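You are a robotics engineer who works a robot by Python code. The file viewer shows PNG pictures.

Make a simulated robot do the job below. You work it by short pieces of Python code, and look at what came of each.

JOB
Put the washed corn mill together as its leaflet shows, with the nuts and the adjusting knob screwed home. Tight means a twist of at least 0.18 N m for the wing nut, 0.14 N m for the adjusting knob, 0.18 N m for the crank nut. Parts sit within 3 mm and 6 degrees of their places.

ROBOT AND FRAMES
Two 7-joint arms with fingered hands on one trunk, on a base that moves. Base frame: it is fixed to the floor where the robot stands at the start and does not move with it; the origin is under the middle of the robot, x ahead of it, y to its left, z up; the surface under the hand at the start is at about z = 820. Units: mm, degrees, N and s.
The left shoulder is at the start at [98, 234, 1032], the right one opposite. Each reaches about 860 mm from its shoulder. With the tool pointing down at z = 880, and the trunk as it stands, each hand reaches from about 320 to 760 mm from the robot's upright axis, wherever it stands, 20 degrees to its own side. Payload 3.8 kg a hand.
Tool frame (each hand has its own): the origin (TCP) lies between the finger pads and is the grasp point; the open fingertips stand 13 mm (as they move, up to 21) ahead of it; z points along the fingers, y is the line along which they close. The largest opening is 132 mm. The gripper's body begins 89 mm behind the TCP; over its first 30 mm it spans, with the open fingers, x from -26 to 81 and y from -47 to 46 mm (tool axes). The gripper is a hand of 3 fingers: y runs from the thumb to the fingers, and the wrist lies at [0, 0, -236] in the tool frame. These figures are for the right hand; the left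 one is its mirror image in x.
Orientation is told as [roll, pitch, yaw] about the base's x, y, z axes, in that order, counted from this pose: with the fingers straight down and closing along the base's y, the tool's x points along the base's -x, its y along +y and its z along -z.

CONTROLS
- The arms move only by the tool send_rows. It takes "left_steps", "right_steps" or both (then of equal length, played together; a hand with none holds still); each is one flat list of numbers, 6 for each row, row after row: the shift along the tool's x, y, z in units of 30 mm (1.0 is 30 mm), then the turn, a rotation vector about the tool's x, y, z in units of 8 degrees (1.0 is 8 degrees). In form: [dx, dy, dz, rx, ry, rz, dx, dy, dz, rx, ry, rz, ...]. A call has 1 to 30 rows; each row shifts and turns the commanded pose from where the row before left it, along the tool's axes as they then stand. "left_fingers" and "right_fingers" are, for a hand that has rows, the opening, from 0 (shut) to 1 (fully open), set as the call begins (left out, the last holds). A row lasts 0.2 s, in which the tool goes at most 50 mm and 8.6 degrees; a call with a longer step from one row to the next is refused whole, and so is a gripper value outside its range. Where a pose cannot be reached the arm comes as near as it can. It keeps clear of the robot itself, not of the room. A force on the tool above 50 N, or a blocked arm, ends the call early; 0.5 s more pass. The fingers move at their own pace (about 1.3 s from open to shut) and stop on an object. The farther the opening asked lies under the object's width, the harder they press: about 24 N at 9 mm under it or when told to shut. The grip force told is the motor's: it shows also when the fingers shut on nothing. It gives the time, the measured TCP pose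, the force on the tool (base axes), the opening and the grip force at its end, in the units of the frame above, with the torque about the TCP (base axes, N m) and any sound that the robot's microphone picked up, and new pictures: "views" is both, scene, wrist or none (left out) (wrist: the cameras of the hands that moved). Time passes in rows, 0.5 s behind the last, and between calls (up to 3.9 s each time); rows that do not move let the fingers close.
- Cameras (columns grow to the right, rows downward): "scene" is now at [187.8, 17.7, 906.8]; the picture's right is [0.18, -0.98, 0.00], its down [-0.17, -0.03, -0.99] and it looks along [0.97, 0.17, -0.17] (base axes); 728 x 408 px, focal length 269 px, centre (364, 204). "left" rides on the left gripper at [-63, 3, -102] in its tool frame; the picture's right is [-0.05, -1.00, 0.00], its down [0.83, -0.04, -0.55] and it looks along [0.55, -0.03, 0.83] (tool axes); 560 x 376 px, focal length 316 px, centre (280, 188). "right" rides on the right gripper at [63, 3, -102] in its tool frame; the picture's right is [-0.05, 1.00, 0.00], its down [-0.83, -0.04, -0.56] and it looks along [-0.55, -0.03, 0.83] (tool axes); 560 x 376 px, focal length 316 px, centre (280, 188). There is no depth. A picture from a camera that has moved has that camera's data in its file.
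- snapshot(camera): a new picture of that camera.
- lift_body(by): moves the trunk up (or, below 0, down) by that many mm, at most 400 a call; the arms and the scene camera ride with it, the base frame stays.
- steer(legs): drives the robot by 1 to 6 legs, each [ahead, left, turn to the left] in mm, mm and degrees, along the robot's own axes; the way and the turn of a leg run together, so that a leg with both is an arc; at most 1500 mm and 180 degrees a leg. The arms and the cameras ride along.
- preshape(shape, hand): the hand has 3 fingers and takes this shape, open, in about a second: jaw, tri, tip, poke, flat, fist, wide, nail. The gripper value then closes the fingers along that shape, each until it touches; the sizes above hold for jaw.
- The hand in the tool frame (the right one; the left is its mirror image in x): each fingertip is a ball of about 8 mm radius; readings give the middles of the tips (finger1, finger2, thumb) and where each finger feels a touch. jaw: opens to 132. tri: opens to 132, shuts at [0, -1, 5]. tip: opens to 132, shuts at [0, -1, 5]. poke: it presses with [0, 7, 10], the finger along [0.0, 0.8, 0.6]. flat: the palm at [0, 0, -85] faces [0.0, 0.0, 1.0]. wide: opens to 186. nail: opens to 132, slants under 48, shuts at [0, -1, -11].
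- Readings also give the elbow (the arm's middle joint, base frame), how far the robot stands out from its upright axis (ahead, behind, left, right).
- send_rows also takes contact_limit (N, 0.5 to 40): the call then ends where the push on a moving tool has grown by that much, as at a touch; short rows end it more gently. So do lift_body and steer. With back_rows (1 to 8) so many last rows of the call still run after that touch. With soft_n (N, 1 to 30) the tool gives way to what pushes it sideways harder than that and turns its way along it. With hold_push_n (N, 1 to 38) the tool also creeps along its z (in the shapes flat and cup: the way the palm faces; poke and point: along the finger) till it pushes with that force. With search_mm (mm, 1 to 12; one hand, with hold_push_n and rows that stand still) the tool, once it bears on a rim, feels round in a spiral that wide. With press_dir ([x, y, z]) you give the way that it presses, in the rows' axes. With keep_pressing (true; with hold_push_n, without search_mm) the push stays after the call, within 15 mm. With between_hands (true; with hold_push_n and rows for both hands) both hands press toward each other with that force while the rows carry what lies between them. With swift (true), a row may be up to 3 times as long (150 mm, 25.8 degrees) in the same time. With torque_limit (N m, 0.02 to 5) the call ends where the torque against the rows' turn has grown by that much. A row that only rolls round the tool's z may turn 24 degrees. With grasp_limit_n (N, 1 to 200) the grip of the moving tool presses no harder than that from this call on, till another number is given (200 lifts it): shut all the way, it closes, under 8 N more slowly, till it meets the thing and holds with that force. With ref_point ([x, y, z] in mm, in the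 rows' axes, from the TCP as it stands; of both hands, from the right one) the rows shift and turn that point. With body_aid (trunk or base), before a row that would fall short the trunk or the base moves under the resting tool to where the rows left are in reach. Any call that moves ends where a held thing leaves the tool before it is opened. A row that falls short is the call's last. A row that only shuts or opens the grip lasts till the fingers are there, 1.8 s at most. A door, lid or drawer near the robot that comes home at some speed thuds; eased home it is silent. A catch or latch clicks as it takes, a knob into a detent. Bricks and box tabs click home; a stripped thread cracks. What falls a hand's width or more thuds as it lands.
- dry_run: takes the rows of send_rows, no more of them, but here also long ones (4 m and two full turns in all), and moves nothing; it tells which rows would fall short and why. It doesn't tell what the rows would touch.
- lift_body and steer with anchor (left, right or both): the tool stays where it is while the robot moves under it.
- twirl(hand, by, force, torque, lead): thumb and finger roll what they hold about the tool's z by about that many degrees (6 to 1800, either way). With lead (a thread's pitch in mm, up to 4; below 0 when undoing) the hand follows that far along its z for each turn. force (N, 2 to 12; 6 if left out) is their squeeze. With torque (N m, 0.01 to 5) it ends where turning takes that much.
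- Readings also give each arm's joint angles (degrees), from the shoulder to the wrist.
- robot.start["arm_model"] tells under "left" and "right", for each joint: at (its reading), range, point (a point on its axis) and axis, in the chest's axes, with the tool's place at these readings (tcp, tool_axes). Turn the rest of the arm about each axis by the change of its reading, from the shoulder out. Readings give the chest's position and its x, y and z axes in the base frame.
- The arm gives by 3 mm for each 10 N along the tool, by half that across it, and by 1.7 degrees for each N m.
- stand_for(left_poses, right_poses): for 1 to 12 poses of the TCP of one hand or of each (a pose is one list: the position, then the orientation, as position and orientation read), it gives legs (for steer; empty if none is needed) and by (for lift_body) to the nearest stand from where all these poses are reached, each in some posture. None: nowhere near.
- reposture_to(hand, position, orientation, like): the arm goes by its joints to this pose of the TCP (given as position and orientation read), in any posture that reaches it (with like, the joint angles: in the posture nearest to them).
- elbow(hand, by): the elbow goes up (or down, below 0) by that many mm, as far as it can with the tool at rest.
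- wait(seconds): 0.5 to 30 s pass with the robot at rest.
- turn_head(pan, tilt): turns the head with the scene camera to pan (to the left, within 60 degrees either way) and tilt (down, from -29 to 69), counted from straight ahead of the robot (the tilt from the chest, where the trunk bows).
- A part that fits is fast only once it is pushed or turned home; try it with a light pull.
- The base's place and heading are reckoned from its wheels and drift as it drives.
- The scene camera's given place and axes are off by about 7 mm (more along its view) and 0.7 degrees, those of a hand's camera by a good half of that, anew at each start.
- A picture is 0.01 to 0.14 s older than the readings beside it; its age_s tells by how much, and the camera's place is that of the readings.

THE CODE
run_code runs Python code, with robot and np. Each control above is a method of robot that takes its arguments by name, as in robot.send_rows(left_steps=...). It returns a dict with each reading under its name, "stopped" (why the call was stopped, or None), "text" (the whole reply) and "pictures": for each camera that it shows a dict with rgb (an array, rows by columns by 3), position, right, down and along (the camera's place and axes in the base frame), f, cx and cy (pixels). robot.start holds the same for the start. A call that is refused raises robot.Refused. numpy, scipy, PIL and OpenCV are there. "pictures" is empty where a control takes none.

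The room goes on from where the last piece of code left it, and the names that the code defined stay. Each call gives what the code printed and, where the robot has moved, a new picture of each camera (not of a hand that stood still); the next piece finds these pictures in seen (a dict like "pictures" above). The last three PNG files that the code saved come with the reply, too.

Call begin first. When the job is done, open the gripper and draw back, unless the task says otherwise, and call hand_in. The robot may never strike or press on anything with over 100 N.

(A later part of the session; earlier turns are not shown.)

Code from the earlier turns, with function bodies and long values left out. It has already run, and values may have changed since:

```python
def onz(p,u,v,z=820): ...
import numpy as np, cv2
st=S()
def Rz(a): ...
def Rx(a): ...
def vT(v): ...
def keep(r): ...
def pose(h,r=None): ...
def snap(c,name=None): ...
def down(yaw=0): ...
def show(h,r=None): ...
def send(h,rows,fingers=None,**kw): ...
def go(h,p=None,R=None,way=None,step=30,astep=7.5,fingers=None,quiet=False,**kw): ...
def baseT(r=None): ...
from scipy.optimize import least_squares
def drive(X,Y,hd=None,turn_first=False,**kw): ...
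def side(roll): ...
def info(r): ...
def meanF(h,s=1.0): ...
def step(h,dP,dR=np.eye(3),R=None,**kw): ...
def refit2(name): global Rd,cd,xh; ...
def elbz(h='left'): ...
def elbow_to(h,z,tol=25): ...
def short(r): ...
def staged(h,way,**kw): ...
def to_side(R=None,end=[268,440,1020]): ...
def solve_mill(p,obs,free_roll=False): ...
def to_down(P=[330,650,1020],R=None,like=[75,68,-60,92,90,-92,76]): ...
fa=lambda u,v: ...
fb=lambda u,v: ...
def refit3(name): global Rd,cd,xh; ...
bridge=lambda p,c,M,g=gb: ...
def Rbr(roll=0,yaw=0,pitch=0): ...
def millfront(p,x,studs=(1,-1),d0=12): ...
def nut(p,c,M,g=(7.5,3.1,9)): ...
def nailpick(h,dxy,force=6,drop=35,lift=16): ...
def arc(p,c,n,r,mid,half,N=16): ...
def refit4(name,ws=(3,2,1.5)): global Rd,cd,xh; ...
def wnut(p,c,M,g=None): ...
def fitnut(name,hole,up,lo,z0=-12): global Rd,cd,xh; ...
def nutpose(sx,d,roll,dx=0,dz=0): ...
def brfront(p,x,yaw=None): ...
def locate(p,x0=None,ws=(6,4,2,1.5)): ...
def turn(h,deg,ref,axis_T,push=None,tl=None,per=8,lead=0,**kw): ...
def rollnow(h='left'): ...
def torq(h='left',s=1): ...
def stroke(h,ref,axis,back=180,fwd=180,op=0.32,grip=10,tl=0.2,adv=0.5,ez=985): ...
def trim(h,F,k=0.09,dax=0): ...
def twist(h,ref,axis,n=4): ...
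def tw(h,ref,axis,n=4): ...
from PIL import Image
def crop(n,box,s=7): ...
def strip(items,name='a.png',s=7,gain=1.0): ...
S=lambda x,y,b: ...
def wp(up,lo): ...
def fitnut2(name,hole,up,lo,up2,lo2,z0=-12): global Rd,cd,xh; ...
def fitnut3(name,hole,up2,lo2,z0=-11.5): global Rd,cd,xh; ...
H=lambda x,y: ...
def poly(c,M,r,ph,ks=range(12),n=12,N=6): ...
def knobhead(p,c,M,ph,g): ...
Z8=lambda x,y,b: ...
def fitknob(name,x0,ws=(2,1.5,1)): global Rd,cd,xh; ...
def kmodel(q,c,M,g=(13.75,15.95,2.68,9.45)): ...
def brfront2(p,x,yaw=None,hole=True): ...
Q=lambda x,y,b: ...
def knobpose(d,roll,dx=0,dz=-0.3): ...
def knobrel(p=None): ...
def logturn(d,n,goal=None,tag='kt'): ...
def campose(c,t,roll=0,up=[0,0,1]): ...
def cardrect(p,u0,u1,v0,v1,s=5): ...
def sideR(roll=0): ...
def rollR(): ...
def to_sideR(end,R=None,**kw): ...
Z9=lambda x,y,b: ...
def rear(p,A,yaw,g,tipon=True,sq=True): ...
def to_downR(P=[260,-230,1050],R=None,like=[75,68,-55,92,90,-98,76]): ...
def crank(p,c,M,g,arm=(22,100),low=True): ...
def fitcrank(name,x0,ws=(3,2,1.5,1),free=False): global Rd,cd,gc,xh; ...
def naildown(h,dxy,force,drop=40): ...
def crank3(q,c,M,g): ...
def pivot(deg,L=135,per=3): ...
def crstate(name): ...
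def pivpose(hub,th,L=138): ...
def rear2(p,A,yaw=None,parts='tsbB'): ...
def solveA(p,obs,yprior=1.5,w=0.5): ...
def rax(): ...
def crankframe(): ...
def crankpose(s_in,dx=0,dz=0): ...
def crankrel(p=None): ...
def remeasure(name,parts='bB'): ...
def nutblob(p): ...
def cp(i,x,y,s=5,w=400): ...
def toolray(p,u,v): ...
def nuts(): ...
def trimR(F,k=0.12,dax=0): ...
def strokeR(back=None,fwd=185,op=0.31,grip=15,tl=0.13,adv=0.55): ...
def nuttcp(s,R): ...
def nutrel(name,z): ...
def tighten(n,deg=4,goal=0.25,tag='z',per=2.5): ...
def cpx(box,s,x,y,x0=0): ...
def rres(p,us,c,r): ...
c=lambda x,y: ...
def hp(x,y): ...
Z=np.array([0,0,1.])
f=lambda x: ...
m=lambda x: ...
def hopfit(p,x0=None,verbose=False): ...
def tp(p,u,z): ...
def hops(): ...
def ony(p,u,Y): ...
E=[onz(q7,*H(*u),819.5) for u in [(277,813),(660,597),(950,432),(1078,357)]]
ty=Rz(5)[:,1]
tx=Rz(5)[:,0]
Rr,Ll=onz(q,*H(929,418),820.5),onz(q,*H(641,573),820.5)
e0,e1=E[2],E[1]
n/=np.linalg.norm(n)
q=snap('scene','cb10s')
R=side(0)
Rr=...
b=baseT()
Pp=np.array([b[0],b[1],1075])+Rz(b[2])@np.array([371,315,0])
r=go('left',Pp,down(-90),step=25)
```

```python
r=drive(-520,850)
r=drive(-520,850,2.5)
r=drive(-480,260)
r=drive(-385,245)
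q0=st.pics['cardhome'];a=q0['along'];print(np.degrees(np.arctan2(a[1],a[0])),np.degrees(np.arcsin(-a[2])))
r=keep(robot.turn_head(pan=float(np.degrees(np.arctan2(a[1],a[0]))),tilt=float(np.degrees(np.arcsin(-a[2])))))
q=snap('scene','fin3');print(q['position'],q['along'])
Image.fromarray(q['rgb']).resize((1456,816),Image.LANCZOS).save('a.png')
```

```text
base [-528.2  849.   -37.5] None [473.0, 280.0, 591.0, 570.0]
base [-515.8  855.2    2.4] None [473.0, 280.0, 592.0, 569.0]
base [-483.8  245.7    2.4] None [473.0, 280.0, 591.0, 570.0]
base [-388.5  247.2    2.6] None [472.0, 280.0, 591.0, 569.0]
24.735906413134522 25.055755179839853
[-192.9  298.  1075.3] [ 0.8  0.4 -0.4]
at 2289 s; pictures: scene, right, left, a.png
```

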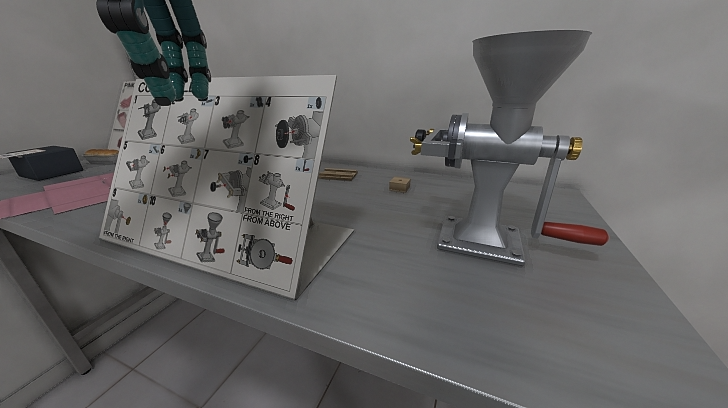

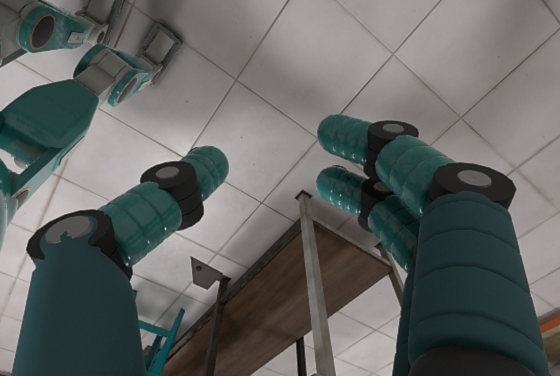

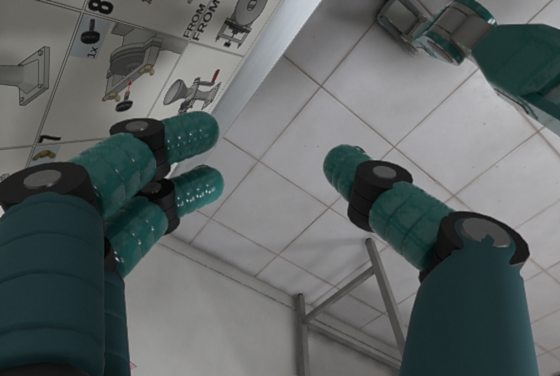

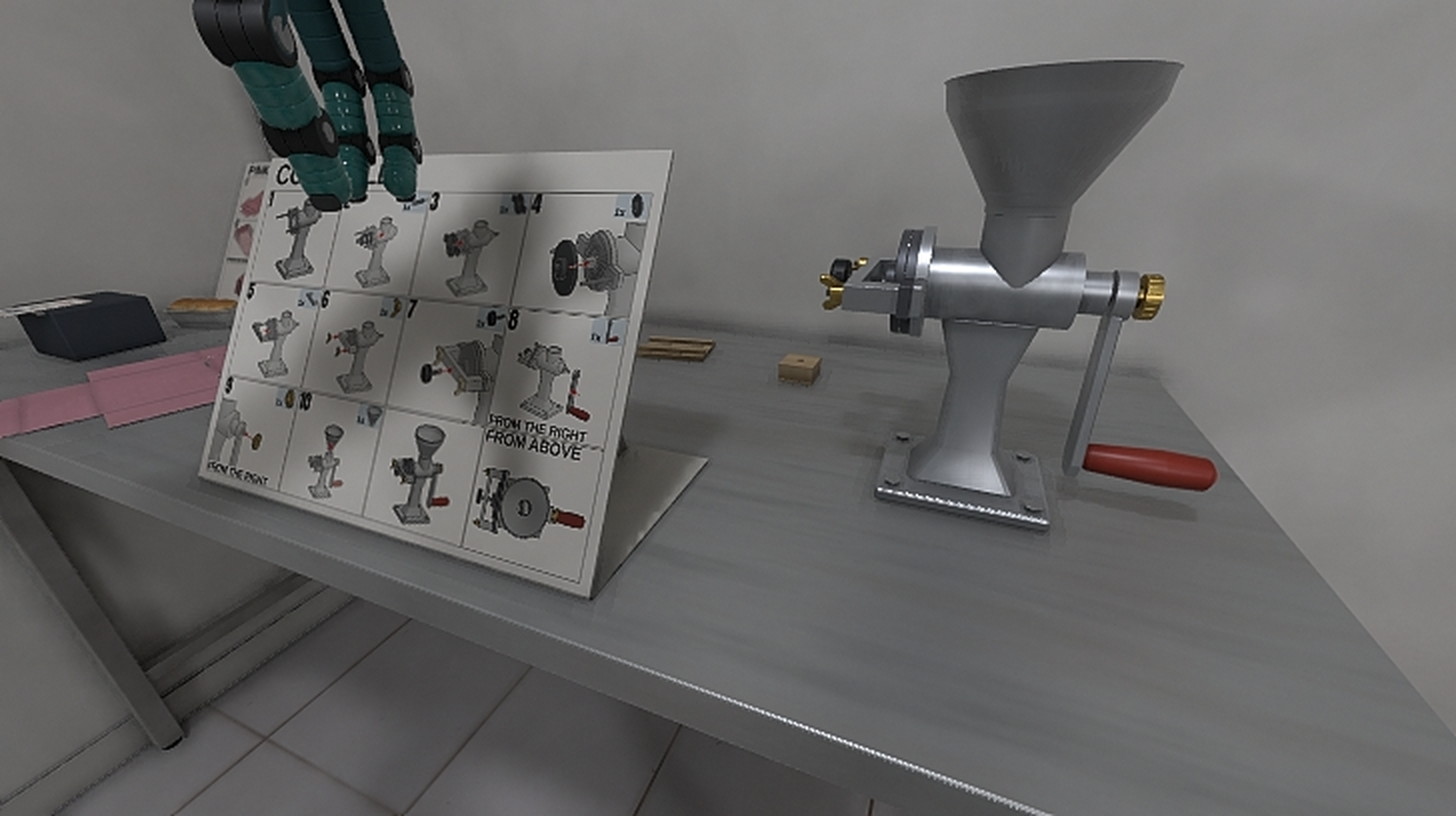

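```python
q0,q=st.pics['cardhome'],st.pics['fin3']
old=[((889,465),835),((1024,491),835),((902,426),835),((1020,444),835),((147,408),821),((1164,373),819.5)]
new=[((892,482),835),((1034,506),835),((903,437),835),((1024,458),835),((109,426),821),((1161,378),819.5)]
A_=np.array([onz(q0,*H(*u),z)[:2] for u,z in old]);B_=np.array([onz(q,*H(*u),z)[:2] for u,z in new])
w=np.array([1,1,1,1,1,0.3])
T=lambda x,P:(Rz(x[2])[:2,:2]@np.atleast_2d(P).T).T+x[:2]
s=least_squares(lambda x:((T(x,B_)-A_)*w[:,None]).ravel(),[0,0,0]);print(s.x,s.fun.round())
for n,u0,u1,z in [('R',(616,542),(591,598),820.5),('L',(227,455),(199,476),820.5),('rearR',(710,429),(709,459),820.5),('block corner',(813,376),(808,387),819.5),('cradle',(696,351),(701,360),819.5)]:
    a=onz(q0,*H(*u0),z)[:2];b=T(s.x,onz(q,*H(*u1),z)[:2])[0];print(n,a.round(),b.round(),(b-a).round())
strip([('fin3',(400,85,600,185))],'a.png',7,1.35)
strip([('cardhome',(305,145,425,200)),('fin3',(305,145,425,200))],'b.png',6,1.5)
```

```text
[-17.7 -39.3  -3.7] [-2. -1.  3. -2.  3. -0. -3. -0. -1.  4.  1. -0.]
R [ 41. 458.] [ 13. 454.] [-28.  -4.]
L [ -7. 858.] [ -5. 859.] [2. 1.]
rearR [227. 476.] [200. 460.] [-27. -17.]
block corner [414. 424.] [407. 423.] [-7. -1.]
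cradle [438. 604.] [442. 586.] [  4. -18.]
at 2289 s; pictures: a.png, b.png
```

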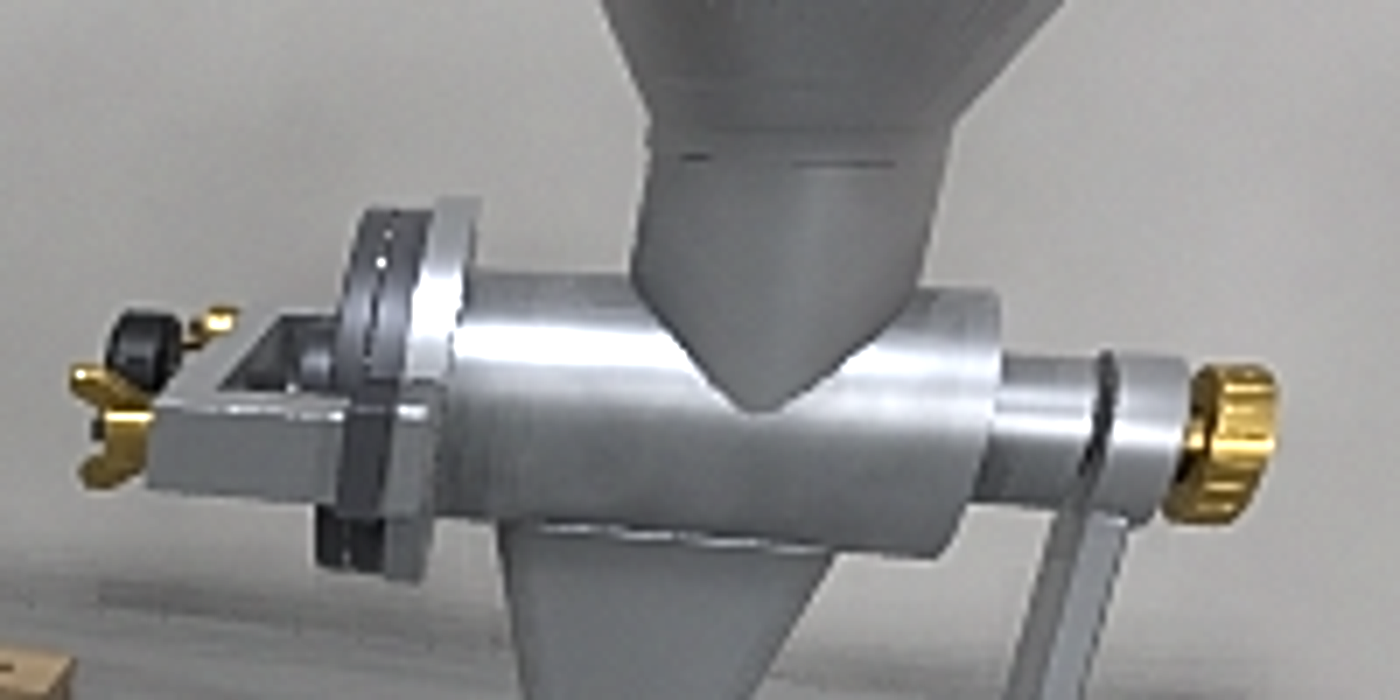

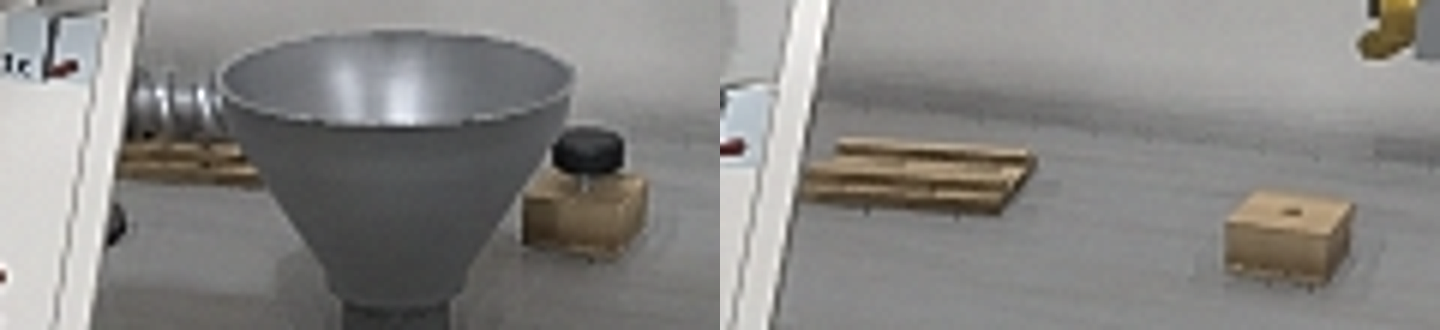

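```python
r=drive(-540,230)
r=send('left',[[0]*6],fingers=1.0);r=send('right',[[0]*6],fingers=1.0)
r=keep(robot.turn_head(pan=5,tilt=15));r=keep(robot.wait(seconds=5));show('left');show('right')
q=snap('scene','fin4');Image.fromarray(q['rgb']).resize((1456,816),Image.LANCZOS).save('a.png')
```

```text
base [-541.7  229.6    3. ] None [474.0, 280.0, 591.0, 569.0]
left t=2300.9 p=[-181.3  562.9 1084. ] z=[0.009, 0.003, -1.0] y=[0.773, 0.635, 0.009] F=[-0.8  0.2  0.6] M=[0.04, -0.01, 0.01] w=131.0 g=0.1 elb=[-404.  760. 1272.] q=[82.7, 87.9, -56.2, 116.1, 106.7, -97.8, 86.8] 
right t=2300.9 p=[-131.5  -65.4 1081.9] z=[0.012, -0.0, -1.0] y=[0.697, -0.717, 0.009] F=[-0.3  0.5  0.6] M=[-0.02, -0.03, -0.01] w=131.6 g=0.1 elb=[-364. -251. 1351.] q=[125.7, 86.7, -111.2, 111.6, 114.0, -80.6, 90.1]
at 2301 s; pictures: scene, right, left, a.png
```

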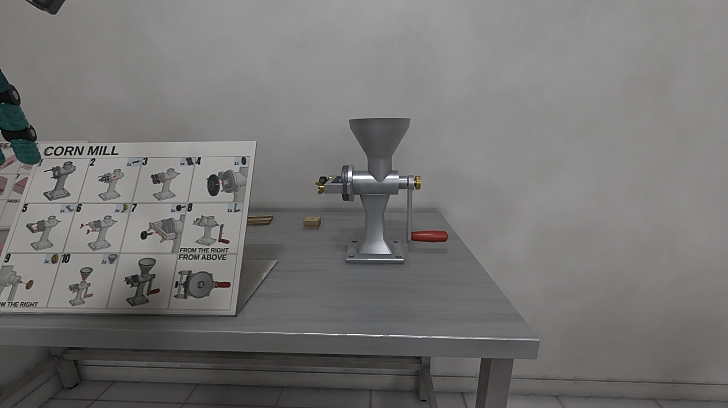

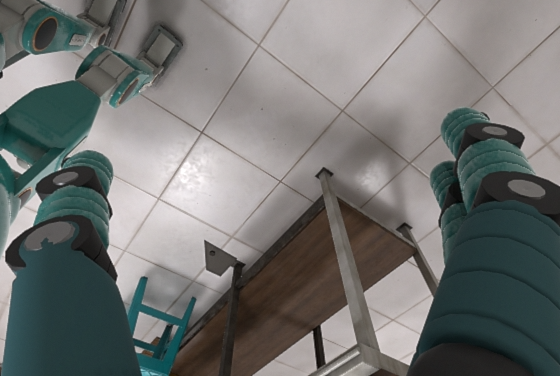

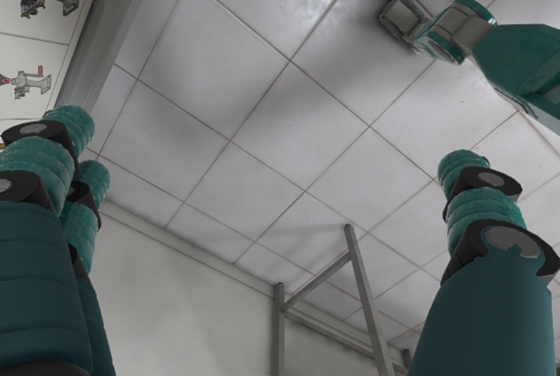

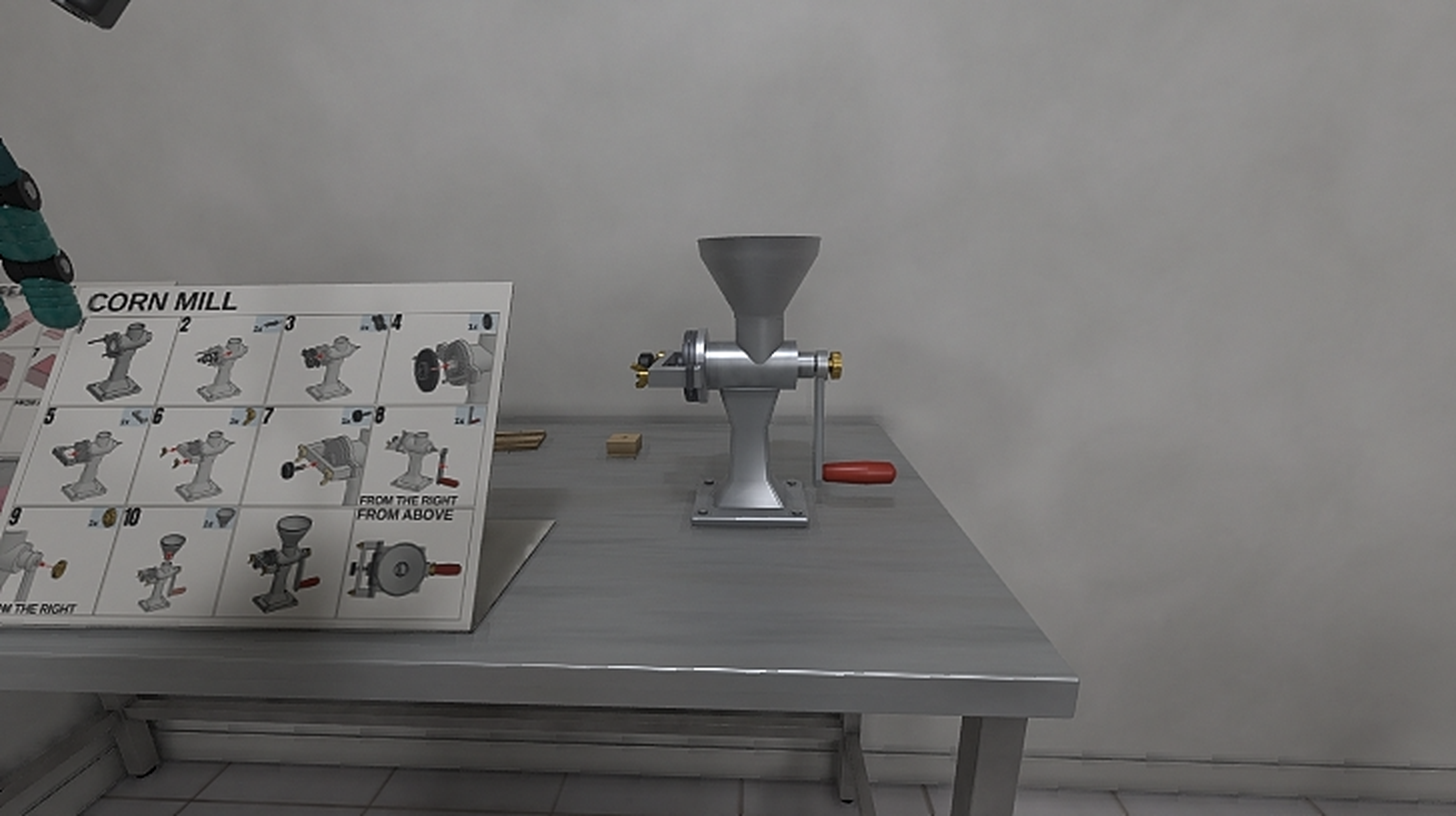

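Request:
hand_in()

```text
Handed in.
```

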